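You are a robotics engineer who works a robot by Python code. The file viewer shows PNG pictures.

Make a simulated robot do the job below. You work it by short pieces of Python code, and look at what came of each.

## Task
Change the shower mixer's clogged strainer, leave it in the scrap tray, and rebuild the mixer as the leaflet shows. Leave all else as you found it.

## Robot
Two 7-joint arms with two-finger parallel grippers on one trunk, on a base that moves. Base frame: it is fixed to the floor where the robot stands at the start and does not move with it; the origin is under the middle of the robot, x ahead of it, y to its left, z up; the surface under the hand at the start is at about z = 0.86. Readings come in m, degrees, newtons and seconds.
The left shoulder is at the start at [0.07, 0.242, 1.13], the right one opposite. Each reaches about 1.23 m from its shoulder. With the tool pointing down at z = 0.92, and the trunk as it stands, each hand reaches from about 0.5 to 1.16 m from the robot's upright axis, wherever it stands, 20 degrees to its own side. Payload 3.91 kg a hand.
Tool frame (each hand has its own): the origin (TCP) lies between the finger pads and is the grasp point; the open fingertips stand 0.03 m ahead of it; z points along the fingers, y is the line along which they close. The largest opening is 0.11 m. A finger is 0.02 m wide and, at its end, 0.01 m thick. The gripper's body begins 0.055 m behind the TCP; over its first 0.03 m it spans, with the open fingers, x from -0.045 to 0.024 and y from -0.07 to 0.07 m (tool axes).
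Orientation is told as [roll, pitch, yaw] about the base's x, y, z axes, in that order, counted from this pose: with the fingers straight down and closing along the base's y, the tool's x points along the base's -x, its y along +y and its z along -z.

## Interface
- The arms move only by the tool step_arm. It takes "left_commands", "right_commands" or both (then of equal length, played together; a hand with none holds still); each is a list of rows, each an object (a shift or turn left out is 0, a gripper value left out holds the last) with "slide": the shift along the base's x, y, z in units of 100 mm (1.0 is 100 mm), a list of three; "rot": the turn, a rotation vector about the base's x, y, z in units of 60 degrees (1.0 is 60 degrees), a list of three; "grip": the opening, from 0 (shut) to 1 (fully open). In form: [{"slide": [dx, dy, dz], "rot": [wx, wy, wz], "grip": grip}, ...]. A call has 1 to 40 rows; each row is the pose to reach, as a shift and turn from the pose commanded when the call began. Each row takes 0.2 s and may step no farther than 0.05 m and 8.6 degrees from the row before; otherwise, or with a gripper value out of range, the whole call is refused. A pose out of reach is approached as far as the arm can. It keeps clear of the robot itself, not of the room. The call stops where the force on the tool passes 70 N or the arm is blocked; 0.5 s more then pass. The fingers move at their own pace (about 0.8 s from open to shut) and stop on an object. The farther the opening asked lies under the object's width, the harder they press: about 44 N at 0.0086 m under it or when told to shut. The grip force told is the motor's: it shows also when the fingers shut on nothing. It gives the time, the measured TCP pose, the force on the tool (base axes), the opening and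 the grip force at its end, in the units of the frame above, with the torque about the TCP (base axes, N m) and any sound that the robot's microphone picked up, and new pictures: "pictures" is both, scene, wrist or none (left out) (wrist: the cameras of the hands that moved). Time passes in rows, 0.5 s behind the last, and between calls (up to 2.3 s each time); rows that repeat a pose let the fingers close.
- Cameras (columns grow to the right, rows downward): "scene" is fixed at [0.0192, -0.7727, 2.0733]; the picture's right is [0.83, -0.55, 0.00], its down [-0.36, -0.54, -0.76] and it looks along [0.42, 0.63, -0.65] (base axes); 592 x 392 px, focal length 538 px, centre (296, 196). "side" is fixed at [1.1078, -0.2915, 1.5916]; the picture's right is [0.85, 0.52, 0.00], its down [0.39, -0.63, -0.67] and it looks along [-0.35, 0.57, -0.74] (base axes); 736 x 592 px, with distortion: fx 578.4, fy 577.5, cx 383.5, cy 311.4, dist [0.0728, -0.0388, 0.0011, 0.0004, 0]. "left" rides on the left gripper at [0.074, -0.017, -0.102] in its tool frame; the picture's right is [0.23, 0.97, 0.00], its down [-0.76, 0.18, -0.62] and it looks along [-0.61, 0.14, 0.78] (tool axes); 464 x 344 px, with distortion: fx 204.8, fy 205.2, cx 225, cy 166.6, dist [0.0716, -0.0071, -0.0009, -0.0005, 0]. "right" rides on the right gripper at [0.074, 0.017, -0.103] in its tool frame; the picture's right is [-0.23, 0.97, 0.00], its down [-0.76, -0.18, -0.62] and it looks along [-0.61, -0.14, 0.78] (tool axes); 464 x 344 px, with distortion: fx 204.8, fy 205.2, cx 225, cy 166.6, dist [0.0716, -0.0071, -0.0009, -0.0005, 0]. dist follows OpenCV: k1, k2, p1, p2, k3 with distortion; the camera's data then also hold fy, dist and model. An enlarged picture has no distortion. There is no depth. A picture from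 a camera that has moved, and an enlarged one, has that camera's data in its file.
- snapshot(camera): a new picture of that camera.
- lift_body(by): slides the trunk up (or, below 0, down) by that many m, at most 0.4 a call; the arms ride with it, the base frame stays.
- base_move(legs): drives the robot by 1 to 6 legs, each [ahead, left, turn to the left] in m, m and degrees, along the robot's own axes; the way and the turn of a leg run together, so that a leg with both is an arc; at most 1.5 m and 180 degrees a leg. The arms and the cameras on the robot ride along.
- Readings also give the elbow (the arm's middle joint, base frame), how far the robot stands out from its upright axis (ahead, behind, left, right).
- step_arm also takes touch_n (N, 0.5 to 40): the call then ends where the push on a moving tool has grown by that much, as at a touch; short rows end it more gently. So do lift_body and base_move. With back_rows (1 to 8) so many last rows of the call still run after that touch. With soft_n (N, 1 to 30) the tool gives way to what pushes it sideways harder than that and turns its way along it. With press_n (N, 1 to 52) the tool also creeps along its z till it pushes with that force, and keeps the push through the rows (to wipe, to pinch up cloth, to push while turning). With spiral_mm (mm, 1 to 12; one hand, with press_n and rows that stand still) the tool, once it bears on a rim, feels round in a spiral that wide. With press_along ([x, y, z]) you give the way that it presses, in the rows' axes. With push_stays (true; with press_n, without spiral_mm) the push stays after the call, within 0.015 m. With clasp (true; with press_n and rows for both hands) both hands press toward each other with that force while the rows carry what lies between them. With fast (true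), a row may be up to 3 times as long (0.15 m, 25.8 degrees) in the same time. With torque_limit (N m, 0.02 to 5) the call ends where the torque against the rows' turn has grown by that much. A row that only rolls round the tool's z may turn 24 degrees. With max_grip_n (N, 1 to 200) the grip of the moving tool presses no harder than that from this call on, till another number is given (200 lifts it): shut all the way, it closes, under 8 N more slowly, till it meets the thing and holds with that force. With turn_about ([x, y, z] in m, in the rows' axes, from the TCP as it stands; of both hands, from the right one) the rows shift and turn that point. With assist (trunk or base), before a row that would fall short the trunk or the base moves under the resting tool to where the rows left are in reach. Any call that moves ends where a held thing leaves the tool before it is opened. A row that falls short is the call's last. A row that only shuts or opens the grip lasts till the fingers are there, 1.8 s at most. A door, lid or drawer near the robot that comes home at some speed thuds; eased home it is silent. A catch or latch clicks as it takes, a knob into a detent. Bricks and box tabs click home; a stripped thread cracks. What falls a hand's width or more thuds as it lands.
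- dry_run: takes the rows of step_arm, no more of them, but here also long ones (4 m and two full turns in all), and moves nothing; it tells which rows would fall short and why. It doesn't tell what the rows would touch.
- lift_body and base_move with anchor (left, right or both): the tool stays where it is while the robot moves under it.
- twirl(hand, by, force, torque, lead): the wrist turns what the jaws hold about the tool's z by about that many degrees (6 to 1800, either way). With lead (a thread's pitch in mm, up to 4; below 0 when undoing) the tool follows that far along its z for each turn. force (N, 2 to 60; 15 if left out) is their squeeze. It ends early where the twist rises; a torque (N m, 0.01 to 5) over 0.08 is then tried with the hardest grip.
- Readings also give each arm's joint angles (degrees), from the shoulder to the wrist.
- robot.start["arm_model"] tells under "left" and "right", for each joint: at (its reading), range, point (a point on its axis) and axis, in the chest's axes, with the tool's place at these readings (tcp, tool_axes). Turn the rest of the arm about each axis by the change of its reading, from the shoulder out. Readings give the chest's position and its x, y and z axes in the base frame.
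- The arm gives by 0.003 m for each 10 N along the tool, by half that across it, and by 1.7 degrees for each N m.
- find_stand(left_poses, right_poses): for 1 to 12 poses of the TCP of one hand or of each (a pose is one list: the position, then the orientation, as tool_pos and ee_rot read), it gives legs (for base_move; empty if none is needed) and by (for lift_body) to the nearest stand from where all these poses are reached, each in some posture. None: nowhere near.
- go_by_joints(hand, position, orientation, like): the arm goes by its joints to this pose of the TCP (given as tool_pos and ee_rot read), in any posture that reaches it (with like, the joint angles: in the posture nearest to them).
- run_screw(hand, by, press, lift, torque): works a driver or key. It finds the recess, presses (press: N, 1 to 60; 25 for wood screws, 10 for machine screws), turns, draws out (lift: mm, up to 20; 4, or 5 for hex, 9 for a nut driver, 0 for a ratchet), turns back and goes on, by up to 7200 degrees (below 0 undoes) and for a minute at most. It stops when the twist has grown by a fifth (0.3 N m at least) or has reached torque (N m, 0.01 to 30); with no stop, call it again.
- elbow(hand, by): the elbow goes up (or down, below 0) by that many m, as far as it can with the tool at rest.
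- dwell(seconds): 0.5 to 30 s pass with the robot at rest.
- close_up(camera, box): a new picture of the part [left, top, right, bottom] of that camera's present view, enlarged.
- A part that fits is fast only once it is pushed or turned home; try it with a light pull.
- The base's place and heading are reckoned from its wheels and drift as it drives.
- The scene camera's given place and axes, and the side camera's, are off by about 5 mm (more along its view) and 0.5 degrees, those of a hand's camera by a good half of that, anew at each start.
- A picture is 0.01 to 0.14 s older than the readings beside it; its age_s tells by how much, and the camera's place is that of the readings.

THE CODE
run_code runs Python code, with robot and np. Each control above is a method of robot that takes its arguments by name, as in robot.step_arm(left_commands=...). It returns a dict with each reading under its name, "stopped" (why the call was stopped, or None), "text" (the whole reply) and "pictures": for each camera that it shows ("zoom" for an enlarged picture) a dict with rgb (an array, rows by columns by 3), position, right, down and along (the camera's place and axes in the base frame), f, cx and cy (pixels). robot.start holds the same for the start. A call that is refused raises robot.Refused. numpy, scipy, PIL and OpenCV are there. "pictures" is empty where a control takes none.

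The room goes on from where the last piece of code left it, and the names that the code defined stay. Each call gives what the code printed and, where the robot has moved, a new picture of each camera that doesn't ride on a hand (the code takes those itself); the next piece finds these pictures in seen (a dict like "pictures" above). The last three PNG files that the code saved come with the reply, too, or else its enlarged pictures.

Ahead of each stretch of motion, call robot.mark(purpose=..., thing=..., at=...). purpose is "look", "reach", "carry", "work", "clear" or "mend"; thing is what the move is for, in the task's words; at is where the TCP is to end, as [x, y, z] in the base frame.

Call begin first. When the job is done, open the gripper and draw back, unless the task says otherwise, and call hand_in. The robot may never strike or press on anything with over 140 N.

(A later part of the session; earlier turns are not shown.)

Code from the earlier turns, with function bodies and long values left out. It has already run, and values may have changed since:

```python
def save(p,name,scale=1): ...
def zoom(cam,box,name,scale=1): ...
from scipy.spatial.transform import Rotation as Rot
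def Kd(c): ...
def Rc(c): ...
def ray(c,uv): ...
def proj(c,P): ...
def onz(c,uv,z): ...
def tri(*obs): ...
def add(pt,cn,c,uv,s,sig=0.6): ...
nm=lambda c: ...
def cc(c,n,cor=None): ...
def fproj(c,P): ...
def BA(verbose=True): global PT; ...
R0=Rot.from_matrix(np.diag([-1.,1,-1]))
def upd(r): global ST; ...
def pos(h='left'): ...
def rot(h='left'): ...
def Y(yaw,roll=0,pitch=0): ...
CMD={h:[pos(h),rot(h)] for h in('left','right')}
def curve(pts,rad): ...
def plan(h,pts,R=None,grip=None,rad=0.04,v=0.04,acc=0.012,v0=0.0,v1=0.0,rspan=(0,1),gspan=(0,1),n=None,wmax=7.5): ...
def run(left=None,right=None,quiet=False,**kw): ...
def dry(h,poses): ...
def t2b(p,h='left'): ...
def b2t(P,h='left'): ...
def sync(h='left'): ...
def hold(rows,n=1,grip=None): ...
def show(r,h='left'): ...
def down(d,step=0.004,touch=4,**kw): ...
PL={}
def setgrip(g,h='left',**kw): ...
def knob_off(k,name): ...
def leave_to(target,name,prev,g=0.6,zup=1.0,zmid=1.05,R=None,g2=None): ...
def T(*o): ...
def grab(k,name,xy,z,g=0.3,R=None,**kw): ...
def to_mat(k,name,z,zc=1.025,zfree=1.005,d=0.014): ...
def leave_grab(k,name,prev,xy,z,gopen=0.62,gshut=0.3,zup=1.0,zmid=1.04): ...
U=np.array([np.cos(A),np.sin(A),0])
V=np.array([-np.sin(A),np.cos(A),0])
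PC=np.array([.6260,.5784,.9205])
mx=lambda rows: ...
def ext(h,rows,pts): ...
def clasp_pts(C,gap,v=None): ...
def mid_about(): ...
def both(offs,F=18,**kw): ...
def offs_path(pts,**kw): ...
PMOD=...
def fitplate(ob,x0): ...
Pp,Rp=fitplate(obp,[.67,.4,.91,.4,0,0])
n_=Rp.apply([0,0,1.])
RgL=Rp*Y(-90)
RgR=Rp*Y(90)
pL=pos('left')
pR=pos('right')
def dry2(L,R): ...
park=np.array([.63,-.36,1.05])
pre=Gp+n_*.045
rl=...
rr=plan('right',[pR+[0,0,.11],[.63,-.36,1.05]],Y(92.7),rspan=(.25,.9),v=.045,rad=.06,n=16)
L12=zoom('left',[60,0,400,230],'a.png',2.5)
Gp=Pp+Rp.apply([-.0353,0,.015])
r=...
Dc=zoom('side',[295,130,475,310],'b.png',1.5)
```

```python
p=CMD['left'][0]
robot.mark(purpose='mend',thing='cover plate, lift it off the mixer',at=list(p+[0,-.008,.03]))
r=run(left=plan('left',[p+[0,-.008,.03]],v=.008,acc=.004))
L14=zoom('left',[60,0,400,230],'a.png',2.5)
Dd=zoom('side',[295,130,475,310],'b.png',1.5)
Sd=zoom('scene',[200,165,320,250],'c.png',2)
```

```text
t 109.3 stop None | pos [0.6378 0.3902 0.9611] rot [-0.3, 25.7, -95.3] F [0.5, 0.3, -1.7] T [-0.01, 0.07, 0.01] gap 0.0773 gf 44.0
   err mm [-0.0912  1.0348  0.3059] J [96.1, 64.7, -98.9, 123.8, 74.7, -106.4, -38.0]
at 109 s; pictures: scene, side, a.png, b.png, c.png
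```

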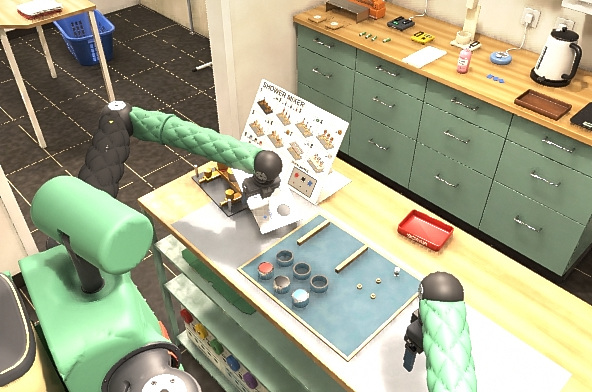

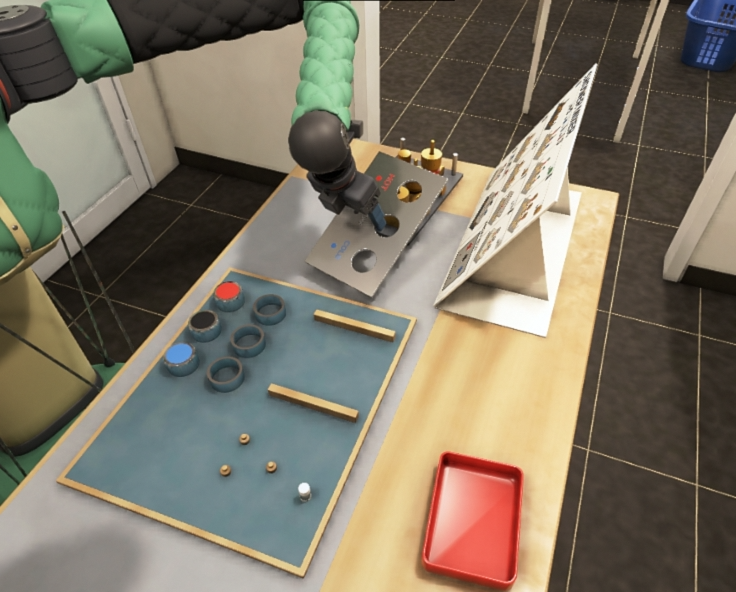

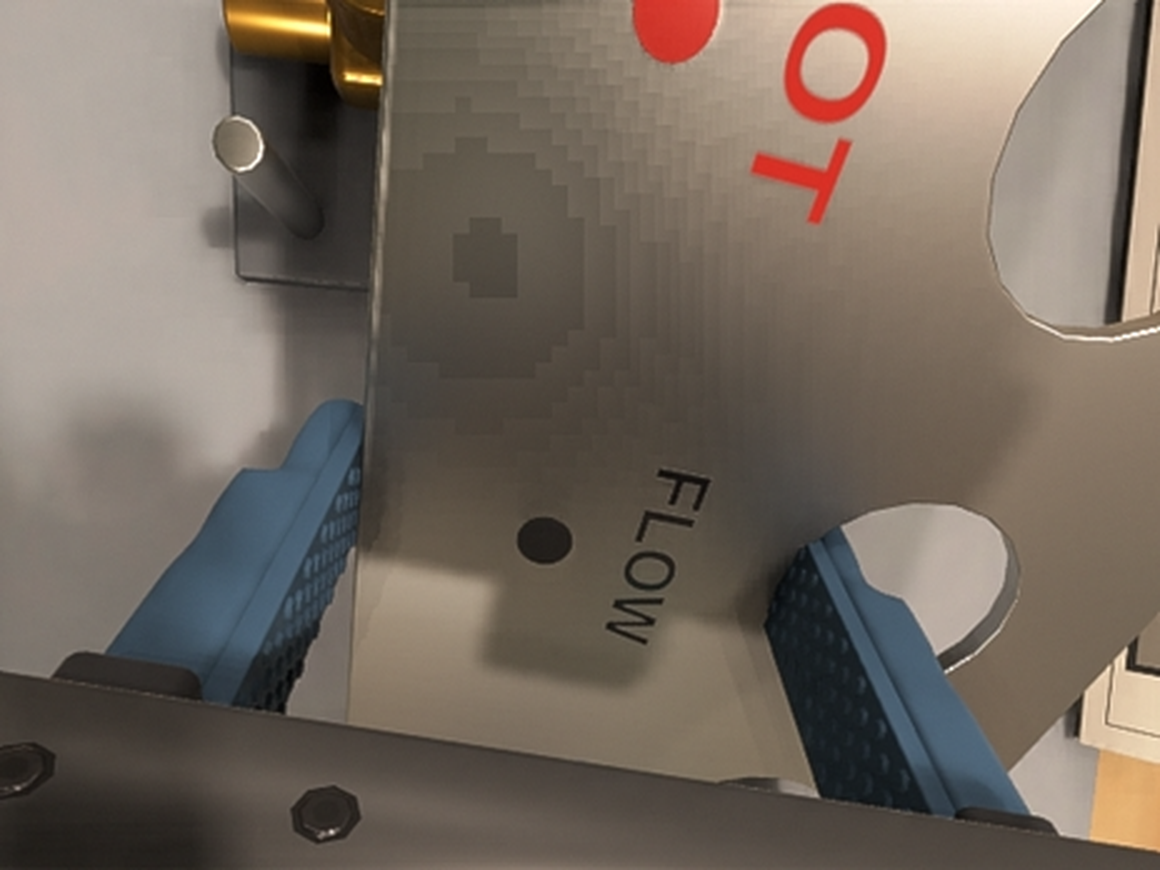

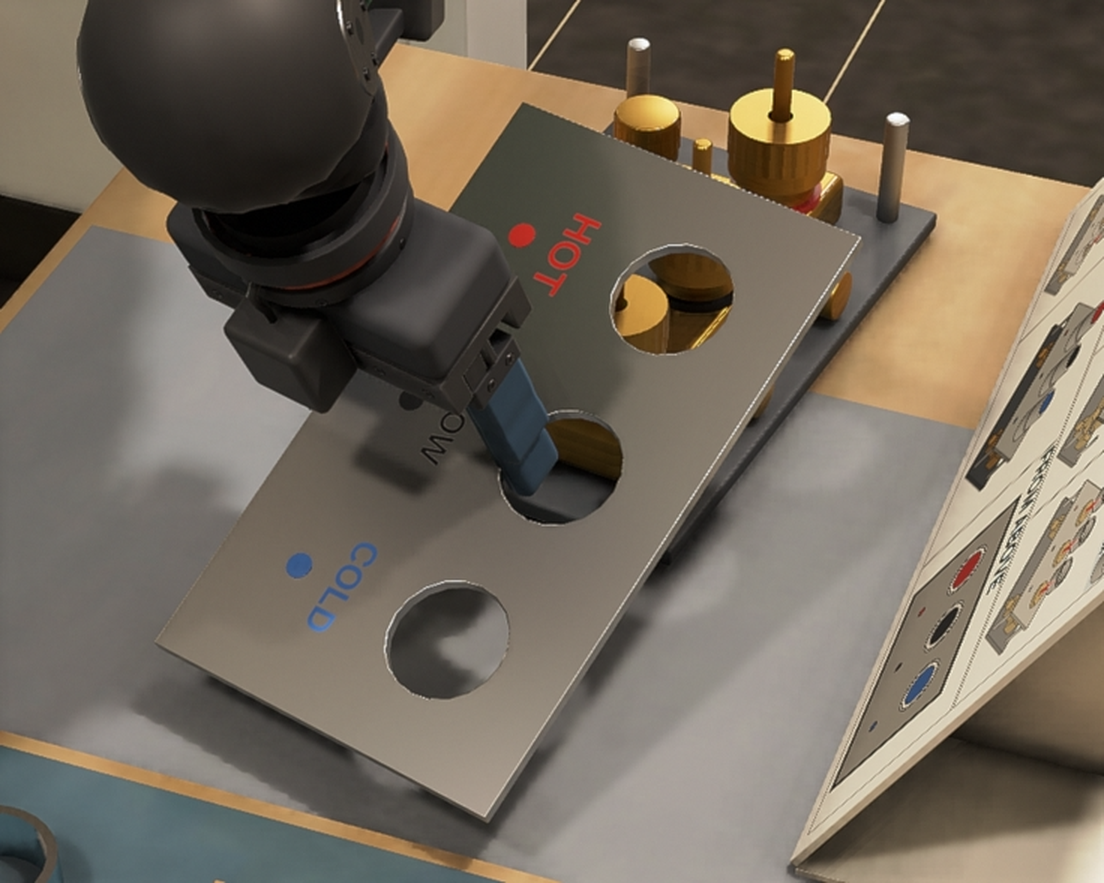

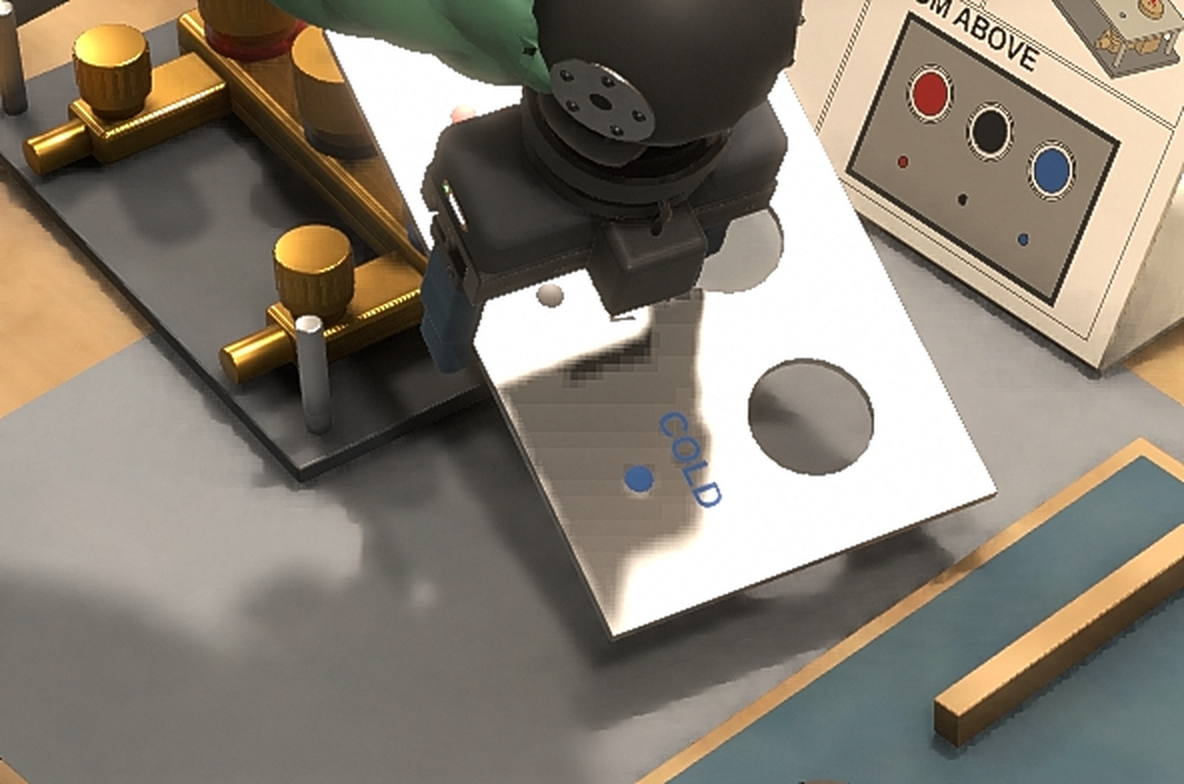

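```python
obp=[('nr',Sd,'scene',(612,635),2),('fr',Sd,'scene',(996,491),2),('dk',Sd,'scene',(550,294),2),('db',Sd,'scene',(639,478),2),('hb',Sd,'scene',(811,416),2),
('nr',Dd,'side',(155,641),1.5),('fr',Dd,'side',(488,817),1.5),('fl',Dd,'side',(860,237),1.5),('nl',Dd,'side',(523,102),1.5),('hr',Dd,'side',(672,299),1.5),('hk',Dd,'side',(560,467),1.5),('hb',Dd,'side',(447,639),1.5),('dr',Dd,'side',(522,235),1.5),('db',Dd,'side',(298.5,565),1.5),('dk',L14,'left',(544.5,540.5),2.5)]
Pp,Rp=fitplate(obp,[.67,.4,.94,.4,0,0])
print(Pp,Rp.as_euler('xyz',degrees=True))
Rt=rot()*R0
IN_p=b2t(Pp);IN_R=Rt.inv()*Rp
print('in hand',IN_p,(Y(-90).inv()*rot()*R0*IN_R).as_euler('xyz',degrees=True),(Rp.inv()*rot()*Y(90)).as_euler('xyz',degrees=True))
print('cap hot',*T((Sd,'scene',(112,45),2),(Dc,'side',(647,114),1.5)))
def tool_for(Pc,Rpl):
    Rt=Rpl*IN_R.inv(); return Pc-Rt.apply(IN_p),Rt*R0.inv()
PM=np.array([.7565,.141,.8865]);RM=Y(9)
tp,tR=tool_for(PM,RM);print(tp,tR.as_euler('xyz',degrees=True))
p=CMD['left'][0]
rows=plan('left',[p+[0,-.03,.04],tp+[0,0,.085],tp+[0,0,.012]],tR,v=.025,acc=.006,rad=[.03,.05],rspan=(.12,.75))
# lowest plate points along the way
for q in rows:
    P=p+np.array(q['slide'])/10;R=Rot.from_rotvec(np.radians(np.array(q['rot'])*60))*CMD['left'][1]*R0
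    c=[P+R.apply(IN_p+IN_R.apply(PMOD[k])) for k in('nr','fr','nl','fl')]
    print(np.round(P,3),' '.join(str(np.round(x,3)) for x in c))
```

```text
res [ 0.3  0.9  1.1 -0.2 -0.8  0.9 -0.4  0.4 -0.4 -0.2 -1.7  0.4 -1.1  0.1  1.8 -0.3 -0.9 -0.8  0.3 -0.1  1.2 -0.3  0.7 -0.1 -0.1  0.3  0.5 -0.1  0.2
 -0.2]
[0.6746 0.3933 0.9475] [25.4511 -0.1703 -4.5966]
in hand [-0.      0.0365  0.0149] [25.4511 -0.1703 85.4034] [ 0.2488  0.1515 -0.707 ]
cap hot [0.586  0.6506 0.9138] [0.2, 0.2]
[0.7205 0.1357 0.9015] [ -0.1515   0.2488 -81.7077]
[0.638 0.387 0.964] [0.59  0.284 0.896] [0.74  0.271 0.896] [0.61  0.509 1.004] [0.759 0.496 1.004]
[0.638 0.381 0.971] [0.59  0.279 0.903] [0.74  0.266 0.903] [0.61  0.503 1.012] [0.759 0.49  1.012]
[0.638 0.372 0.983] [0.592 0.268 0.917] [0.741 0.256 0.917] [0.609 0.494 1.021] [0.758 0.483 1.021]
[0.641 0.356 0.995] [0.596 0.248 0.932] [0.746 0.24  0.933] [0.609 0.479 1.029] [0.759 0.47  1.03 ]
[0.647 0.333 0.999] [0.605 0.223 0.941] [0.755 0.217 0.942] [0.613 0.457 1.028] [0.763 0.451 1.03 ]
[0.656 0.311 0.998] [0.616 0.196 0.944] [0.766 0.195 0.946] [0.619 0.434 1.021] [0.769 0.432 1.023]
[0.664 0.288 0.996] [0.628 0.17  0.948] [0.778 0.172 0.95 ] [0.624 0.412 1.014] [0.774 0.413 1.016]
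[0.673 0.265 0.995] [0.639 0.145 0.953] [0.789 0.151 0.955] [0.629 0.388 1.006] [0.779 0.394 1.008]
[0.681 0.243 0.993] [0.651 0.119 0.957] [0.801 0.129 0.959] [0.634 0.365 0.999] [0.784 0.375 1.001]
[0.689 0.22  0.992] [0.663 0.094 0.962] [0.812 0.108 0.963] [0.639 0.341 0.992] [0.789 0.355 0.993]
[0.698 0.197 0.99 ] [0.674 0.07  0.965] [0.823 0.087 0.967] [0.645 0.317 0.985] [0.794 0.334 0.986]
[0.706 0.174 0.989] [0.685 0.046 0.968] [0.833 0.066 0.969] [0.651 0.293 0.978] [0.8   0.313 0.979]
[0.714 0.153 0.98 ] [0.695 0.024 0.964] [0.843 0.046 0.964] [0.657 0.271 0.966] [0.805 0.293 0.967]
[0.719 0.14  0.961] [0.701 0.01  0.946] [0.849 0.033 0.946] [0.661 0.257 0.946] [0.81  0.28  0.946]
[0.72  0.136 0.941] [0.702 0.006 0.926] [0.85  0.029 0.926] [0.663 0.253 0.926] [0.811 0.276 0.926]
[0.72  0.136 0.926] [0.702 0.006 0.911] [0.85  0.029 0.911] [0.663 0.253 0.911] [0.811 0.276 0.911]
[0.72  0.136 0.917] [0.702 0.006 0.902] [0.85  0.029 0.902] [0.663 0.253 0.902] [0.811 0.276 0.902]
[0.72  0.136 0.914] [0.702 0.006 0.898] [0.85  0.029 0.898] [0.663 0.253 0.898] [0.811 0.276 0.898]
at 109 s; pictures: none, as the robot has not moved
```

```python
robot.mark(purpose='carry',thing='cover plate, onto the rails of the mat',at=list(tp))
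r=run(left=rows)
assert r['left_finger_gap']>.075 and not r['stopped']
r=down(0.018,0.003,4)
L15=zoom('left',[60,0,400,230],'a.png',2.5)
De=zoom('side',[220,240,460,480],'b.png',1.5)
```

```text
t 113.3 stop None | pos [0.7207 0.1356 0.9142] rot [0.1, 0.0, -81.3] F [0.2, 0.0, -2.6] T [-0.04, 0.1, 0.0] gap 0.0773 gf 44.0
   err mm [ 0.2486 -0.1268  0.6783] J [88.8, 43.2, -93.1, 111.2, 87.2, -86.4, -13.2]
t 114.9 stop stopped in row 6 (left hand): the force on the tool changed by as much as was asked; the commanded pose now lies on the row's line, as far along as the tool got | pos [0.7203 0.1344 0.9028] rot [0.0, 0.0, -81.3] F [-0.2, -0.2, -0.4] T [-0.15, 0.08, 0.01] gap 0.0773 gf 43.5
   > stopped in row 6 (left hand): the force on the tool changed by as much as was asked; the commanded pose now lies on the row's line, as far along as the tool got
   err mm [0. 0. 0.] J [87.9, 43.1, -93.3, 111.0, 86.4, -85.9, -13.3]
at 115 s; pictures: scene, side, a.png, b.png
```

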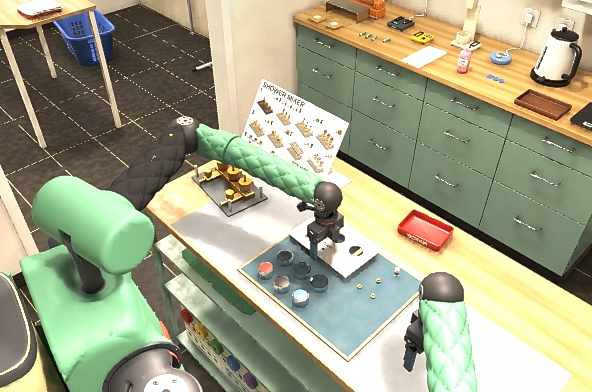

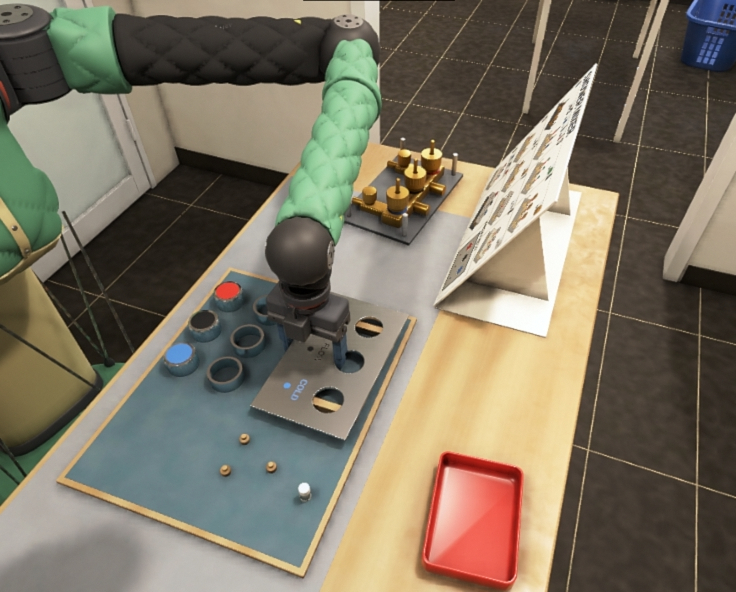

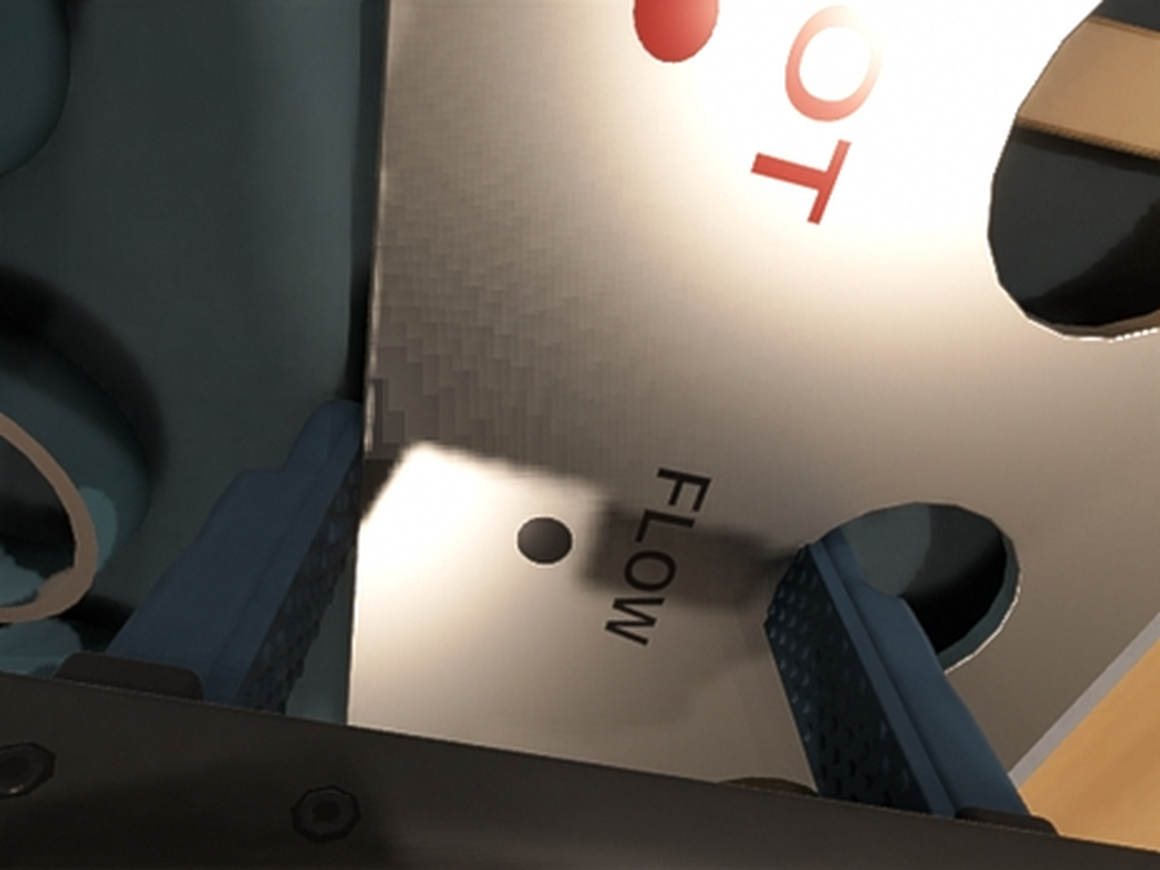

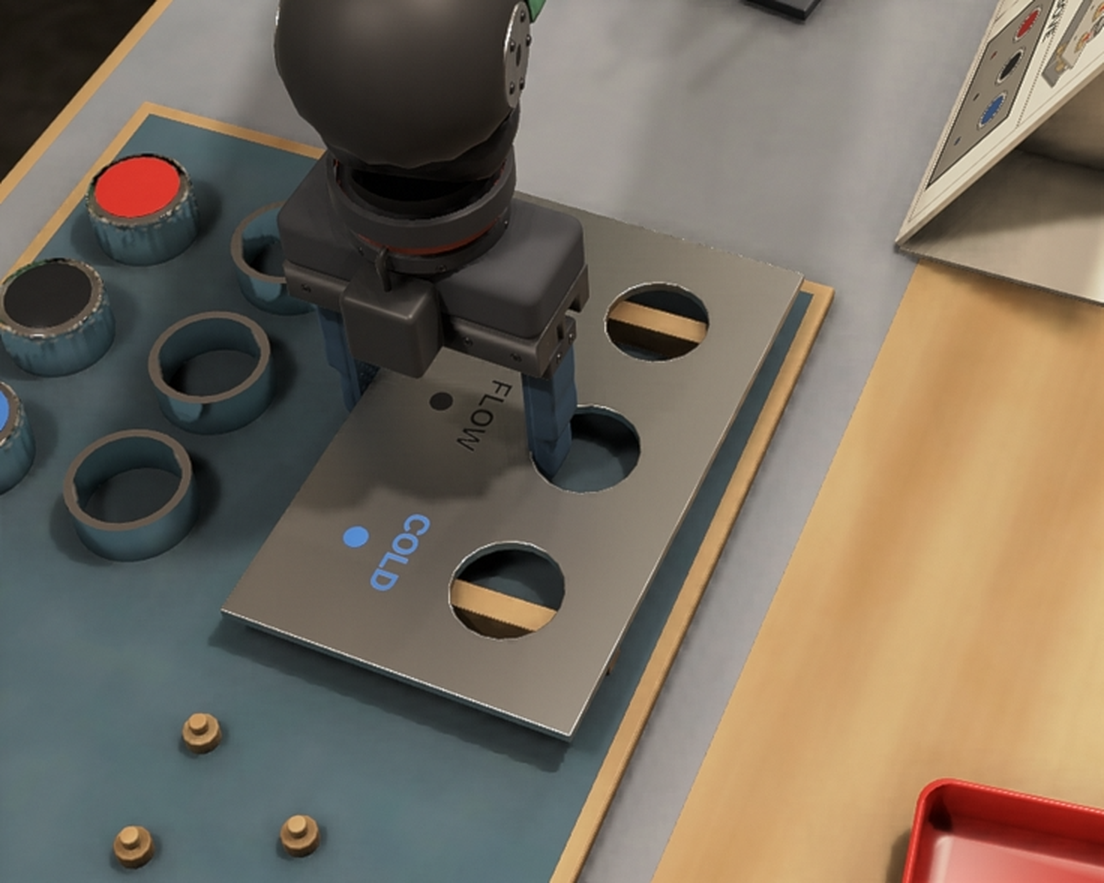

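```python
PL['plate']=dict(p=pos(),R=rot())
Df=zoom('side',[345,130,468,245],'a.png',1.5)
Sf=zoom('scene',[188,152,272,220],'b.png',2)
z=zoom('side',[352,170,400,222],'c.png',1.5)
```

```text
at 115 s; pictures: a.png, b.png, c.png
```

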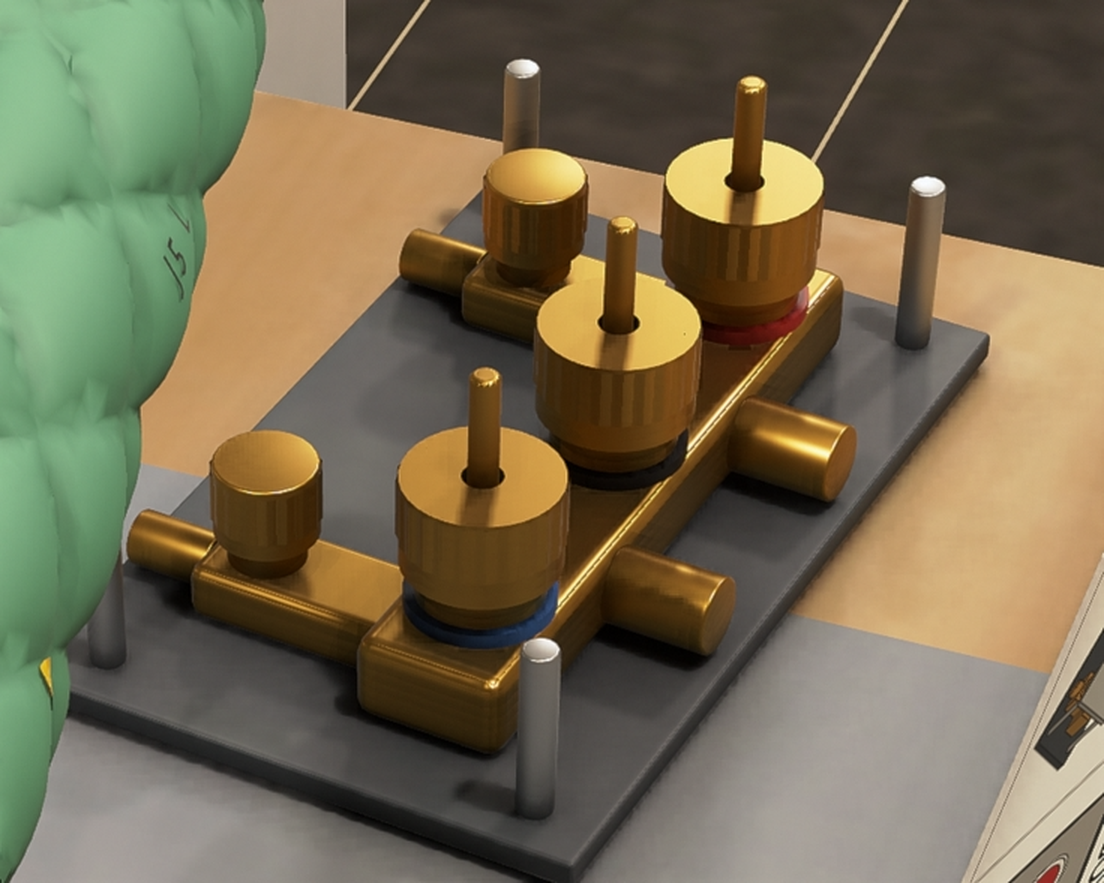

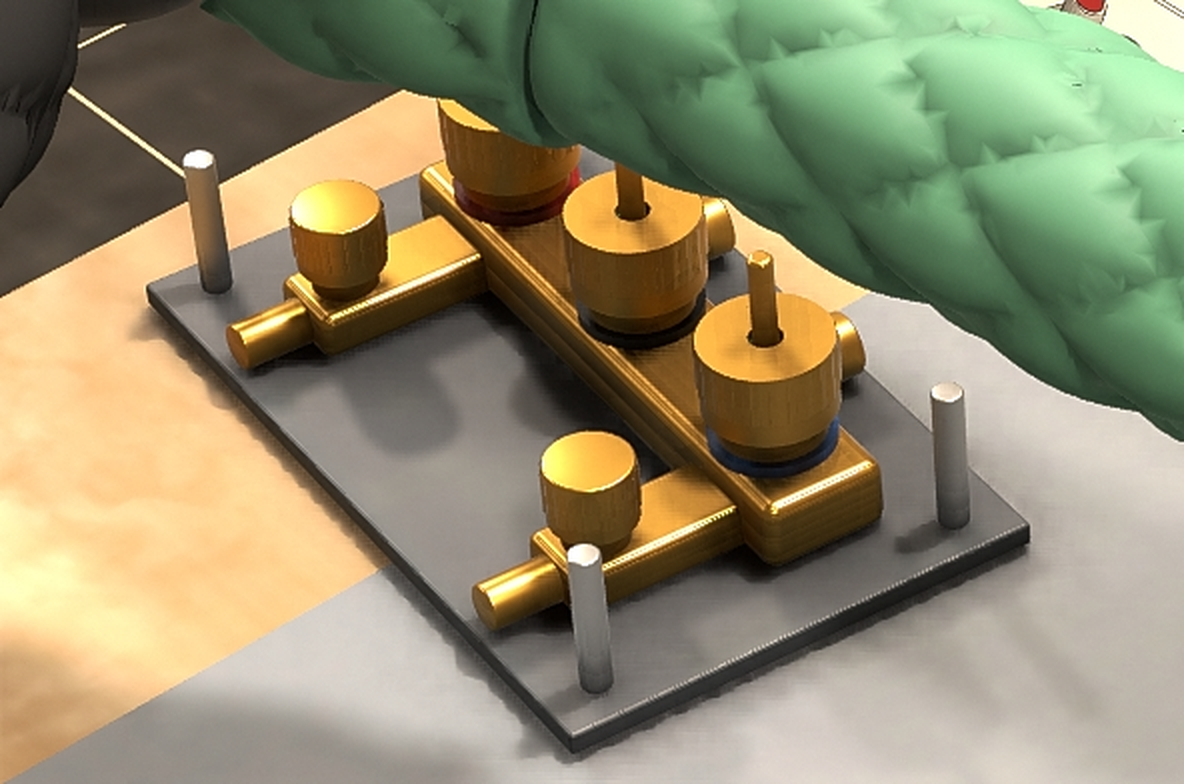

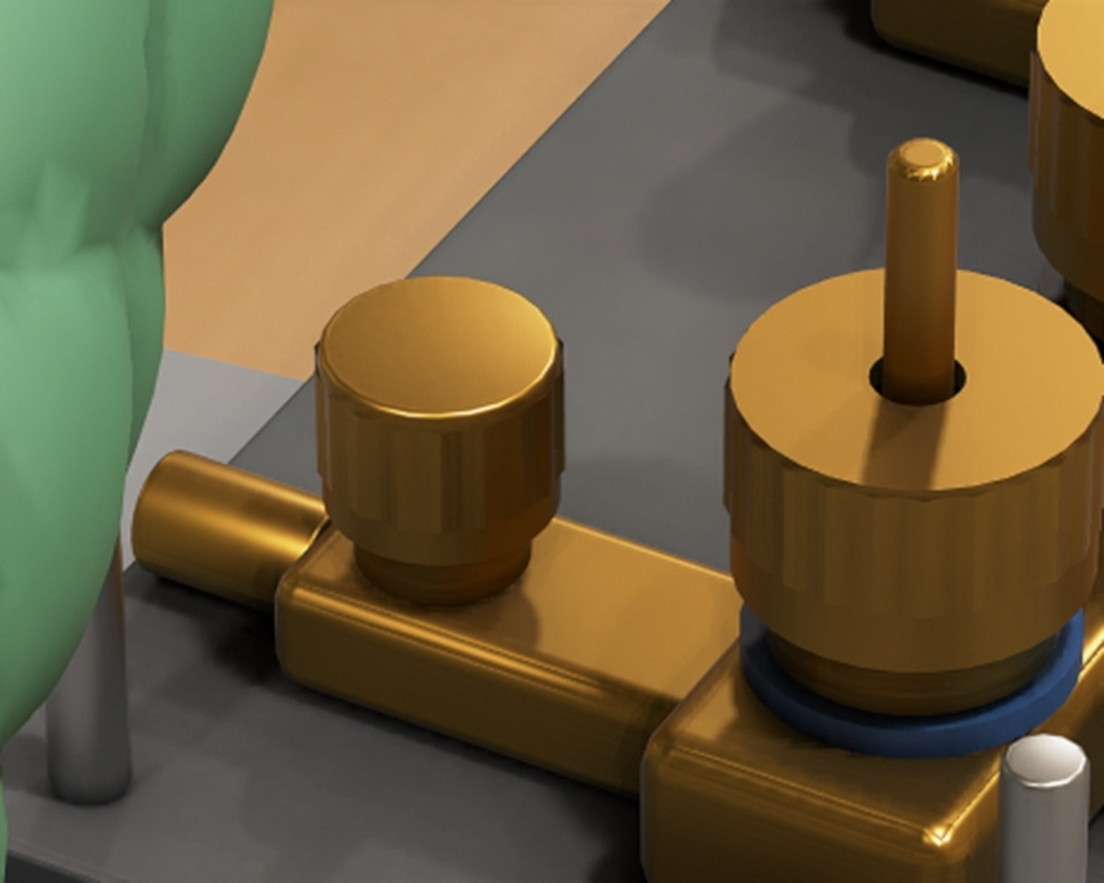

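```python
M={}
for k,d,s in [('capH',(536,175),(337,206)),('capC',(266,461),(590,460)),('postNL',(522,68),(198,159)),('postFR',(540,649),(947,391)),('nutC',(483,477),(765,336)),('nutF',(619,324),(633,211)),('stemC',(484,375),(759,257))]:
    M[k],e=T((Df,'side',d,1.5),(Sf,'scene',s,2));q=M[k]-PC;print(k,M[k],e,'uv',round(q@U,4),round(q@V,4))
print('postNR',onz(cc(Sf,'scene'),np.array((584,554))/2,.9195))
def onaxis(c,uv,xy):
    o,v=ray(c,uv); t=((np.array(xy)-o[:2])@v[:2])/(v[:2]@v[:2]); return o+v*t
cz=cc(z,'side')
C=M['capC'];dirc=(cz['position']-C)[:2];dirc/=np.linalg.norm(dirc)
dist=(C-cz['position'])@cz['along']
print('cap dia',(565-316)/1.5*dist/cz['f'],(558-323)/1.5*dist/cz['f'],'neck',(531-356)/1.5*dist/cz['f'],'nut',(1108-725)/1.5*dist/cz['f'])
for n,uv,rad in(('top',(440,413),.013),('knurl end',(440,530),.014),('bottom',(440,567),.0135),('neck base',(442,603),.010)):
    print(n,onaxis(cz,np.array(uv)/1.5,C[:2]+dirc*rad))
```

```text
capH [0.5858 0.6511 0.9141] [0.2, 0.2] uv -0.0367 0.0745
capC [0.5932 0.5014 0.9141] [0.1, 0.1] uv -0.0364 -0.0754
postNL [0.5586 0.6904 0.9184] [0.1, 0.1] uv -0.0621 0.115
postFR [0.6933 0.4665 0.9185] [0.0, 0.0] uv 0.062 -0.1149
nutC [0.6546 0.5049 0.9304] [0.1, 0.1] uv 0.0251 -0.0747
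nutF [0.6511 0.5797 0.9303] [0.1, 0.1] uv 0.0251 0.0001
stemC [0.6545 0.5045 0.9603] [0.1, 0.1] uv 0.0249 -0.0752
postNR [0.5693 0.4594 0.9195]
cap dia 0.02861952121421001 0.027010391507386954 neck 0.020114121335288157 nut 0.04402119126523065
top [0.6002 0.4905 0.914 ]
knurl end [0.6005 0.4895 0.8985]
bottom [0.6002 0.4899 0.8929]
neck base [0.5984 0.4929 0.8851]
at 115 s; pictures: none, as the robot has not moved
```

```python
CAP={'C':np.array([.5930,.5015]),'H':np.array([.5858,.6512])}
RC_=Y(-132)
robot.mark(purpose='clear',thing='cover plate',at=list(pos()))
setgrip(0.82,quiet=True)
p=CMD['left'][0];x,y=CAP['C']
robot.mark(purpose='reach',thing='COLD strainer cap',at=[x,y,.962])
r=run(left=plan('left',[[p[0],p[1],1.0],[x,y,1.04],[x,y,.962]],RC_,grip=0.37,gspan=(.25,.6),rspan=(.2,.8),v=.045,acc=.01,rad=[.05,.04]))
L16=zoom('left',[110,20,350,200],'a.png',2.5)
print(fproj(cc(L16,'left'),M['capC'])*2.5)
Dg=zoom('side',[220,240,460,480],'b.png',1.5)
```

```text
t 120.3 stop None | pos [0.5938 0.5037 0.9623] rot [0.2, 0.1, -132.0] F [-0.1, 0.2, -0.3] T [0.01, -0.02, -0.04] gap 0.0409 gf 0.1
   err mm [0.8 2.2 0.3] J [83.8, 83.7, -82.9, 121.2, 89.6, -90.8, -94.6]
[579.2902 500.217 ]
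at 120 s; pictures: scene, side, a.png, b.png
```

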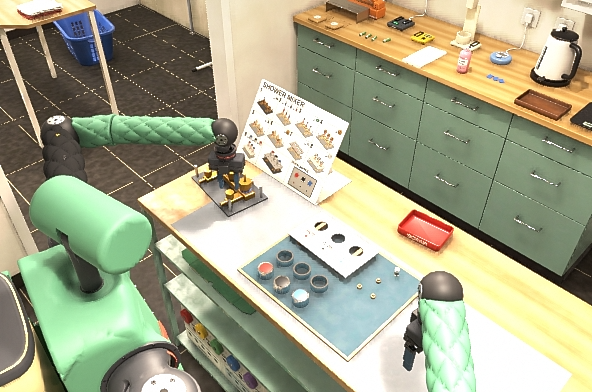

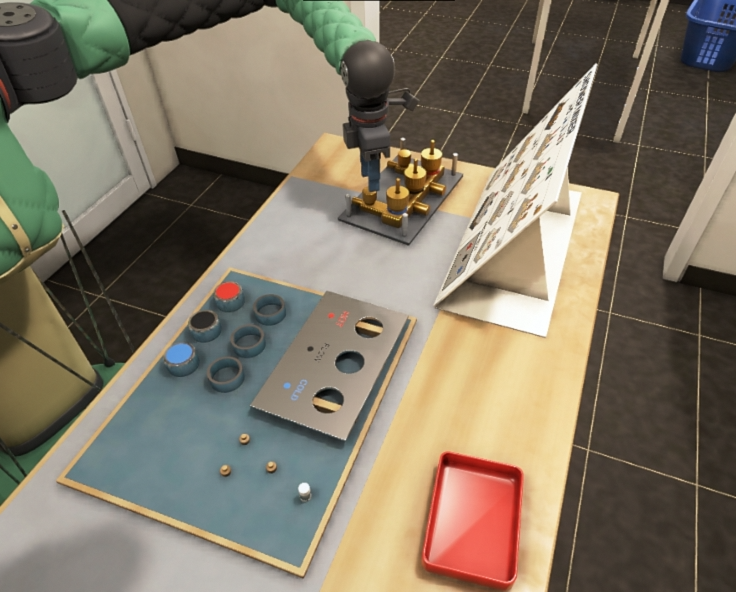

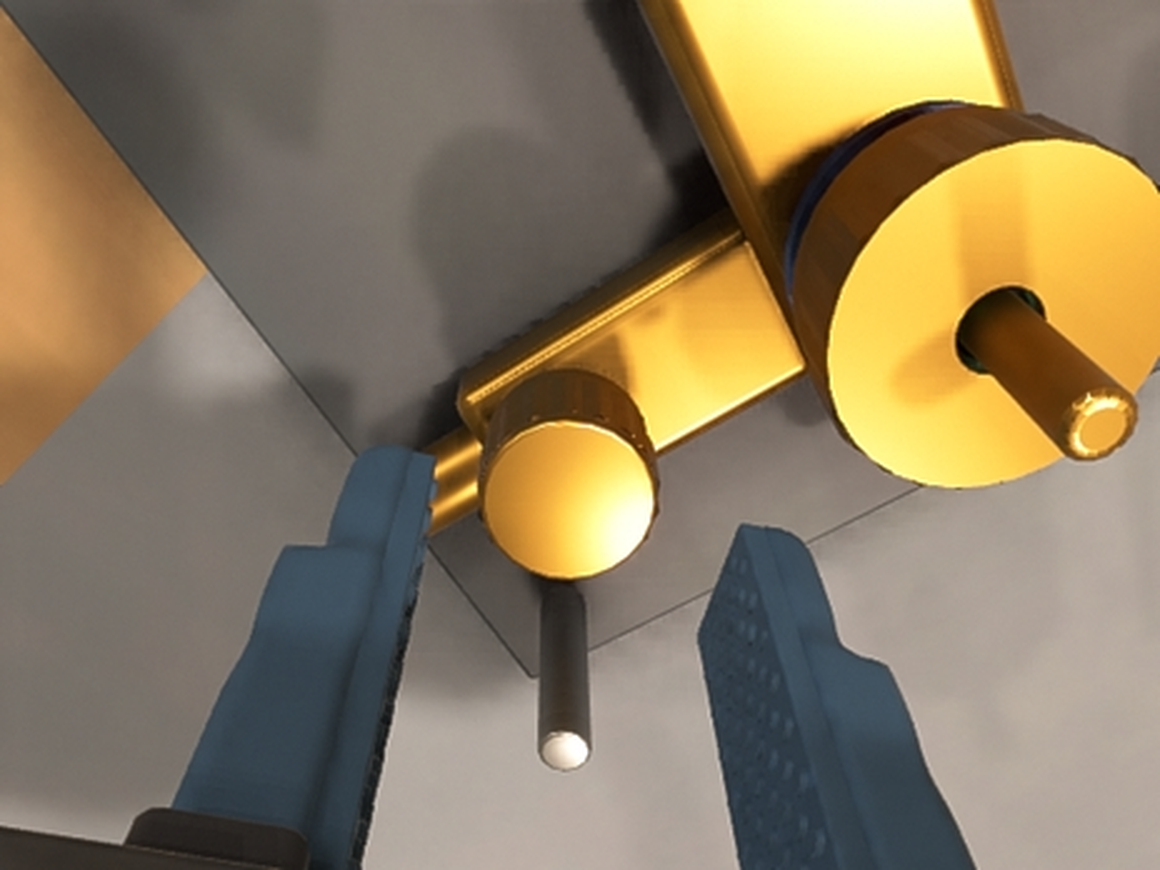

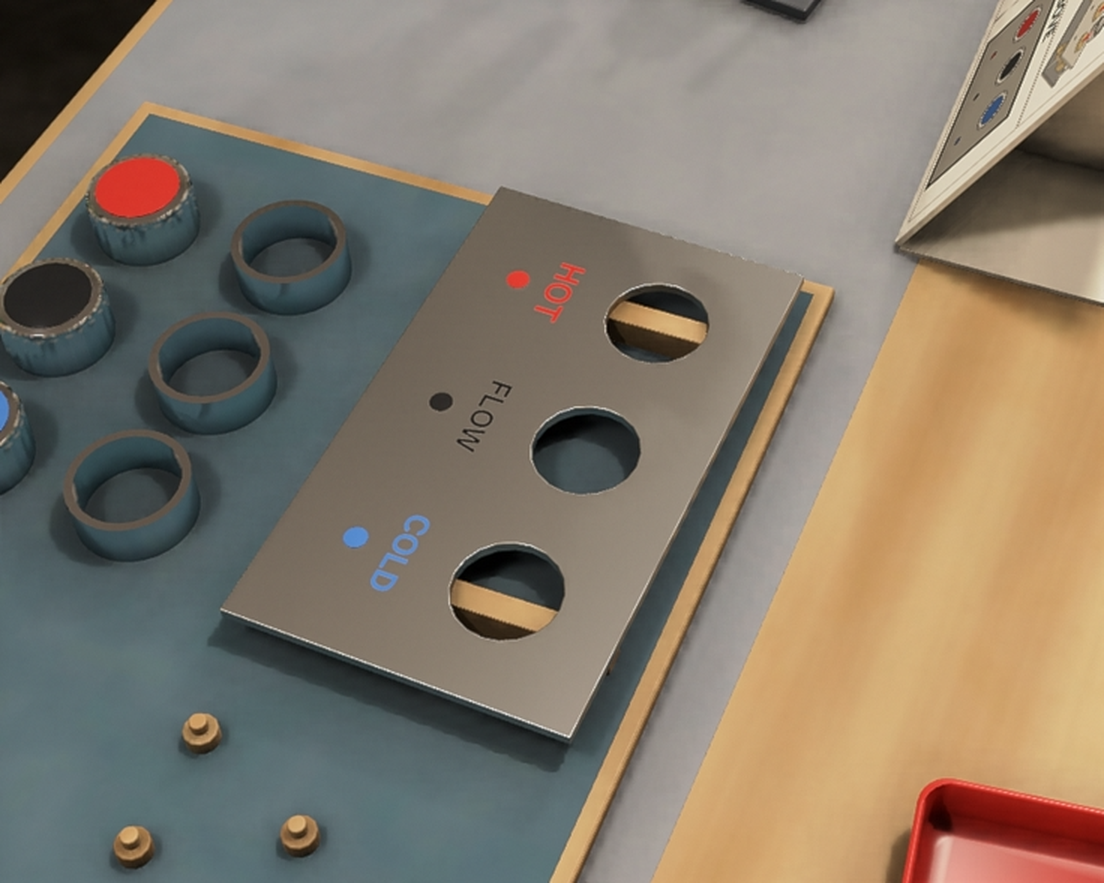

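```python
c=cc(L16,'left')
print(onz(c,np.array((569,502))/2.5,.914),onz(c,np.array((1101,427))/2.5,.9603))
CAP['C']=np.array([.5926,.5018])
CMD['left'][0]=CMD['left'][0]+[.0003,.0012,0]
r=grab('capC','COLD strainer cap',CAP['C'],.928,g=0.17,R=RC_)
L17=zoom('left',[110,20,350,200],'a.png',2.5)
z=zoom('side',[340,150,420,222],'b.png',1.5)
```

```text
[0.5916 0.5019 0.914 ] [0.6533 0.5047 0.9603]
t 122.1 stop None | pos [0.5931 0.5042 0.927 ] rot [0.1, 0.0, -132.0] F [-0.9, -0.1, 0.4] T [0.02, 0.1, -0.04] gap 0.0269 gf 35.6
   err mm [ 0.5  2.4 -1. ] J [81.1, 83.6, -84.0, 121.0, 87.4, -87.7, -94.6]
at 122 s; pictures: scene, side, a.png, b.png
```

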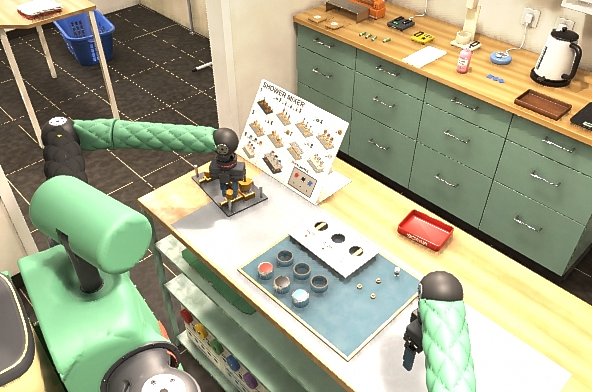

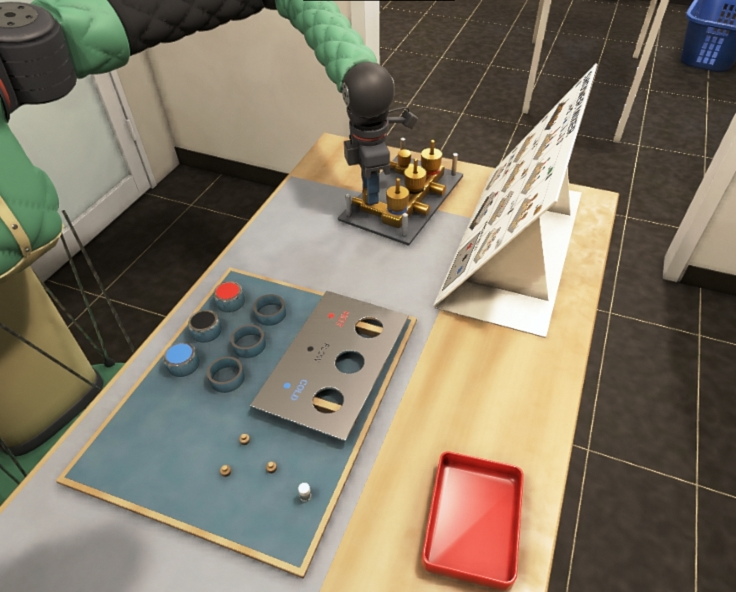

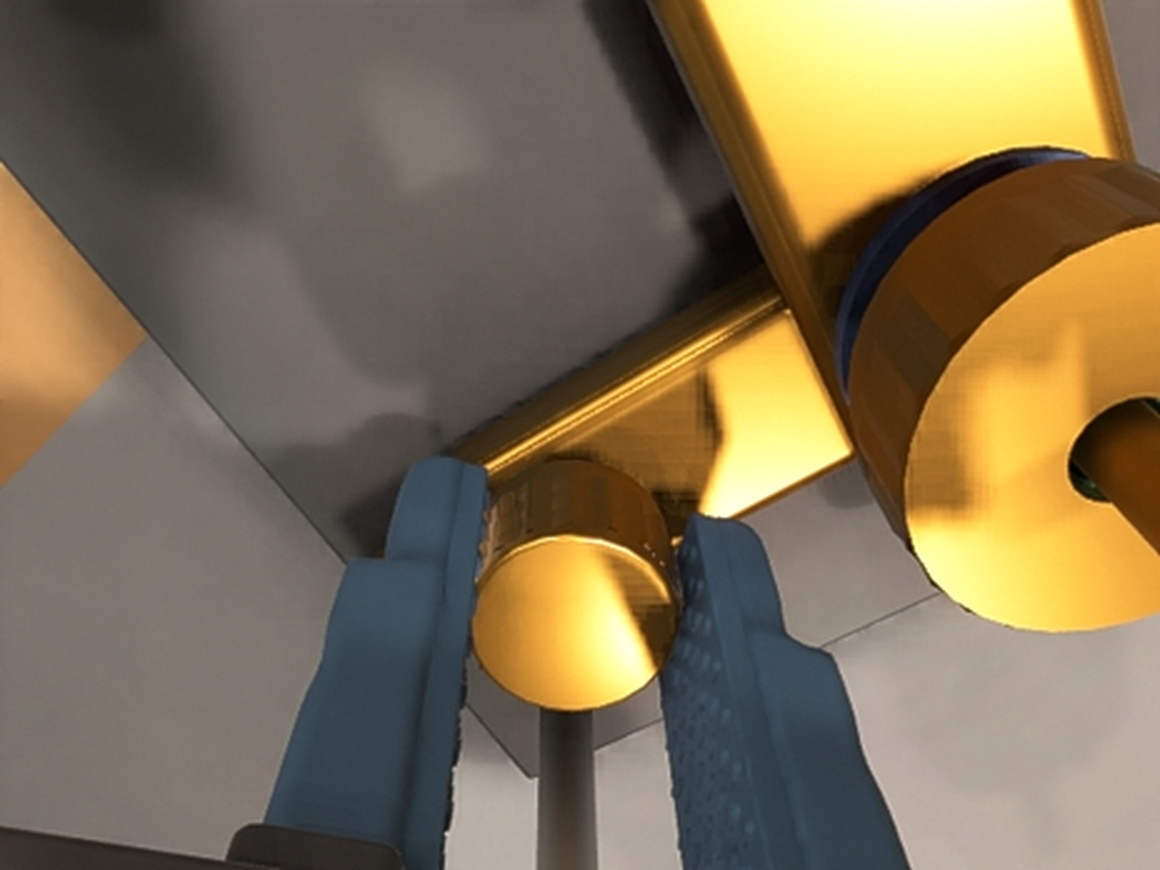

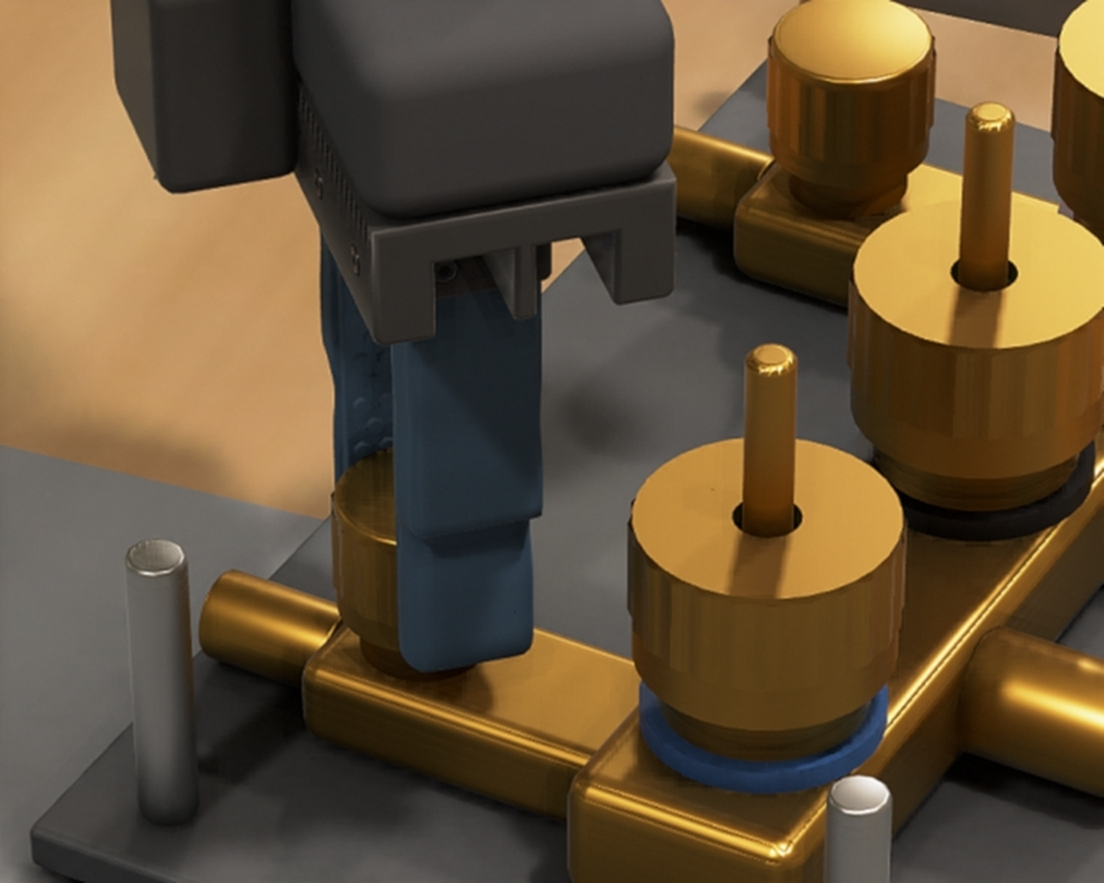

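```python
c=cc(L17,'left')
P=onz(c,np.array((574,626))/2.5,.914);print(P,b2t(P))
d=P[:2]-pos()[:2]
xh=(rot()*R0).apply([1,0,0]);dx=b2t(P)[0]
sh=xh*dx;sh[2]=0;print(sh)
robot.mark(purpose='reach',thing='COLD strainer cap, centre on it',at=list(pos()+sh))
r=run(left=[{'slide':[0,0,0],'grip':.31},{'slide':list(sh*10)}])
L17=zoom('left',[110,20,350,200],'a.png',2.5)
```

```text
[0.592  0.5026 0.914 ] [-0.0019  0.0003  0.013 ]
[-0.0013 -0.0014  0.    ]
t 123.4 stop None | pos [0.5919 0.5012 0.9276] rot [0.1, 0.0, -132.0] F [-0.7, 0.6, 0.5] T [0.0, 0.02, 0.01] gap 0.0337 gf 0.1
   err mm [ 0.5758  0.8169 -0.4   ] J [81.1, 83.6, -83.9, 121.2, 87.5, -87.8, -94.4]
at 123 s; pictures: scene, side, a.png
```

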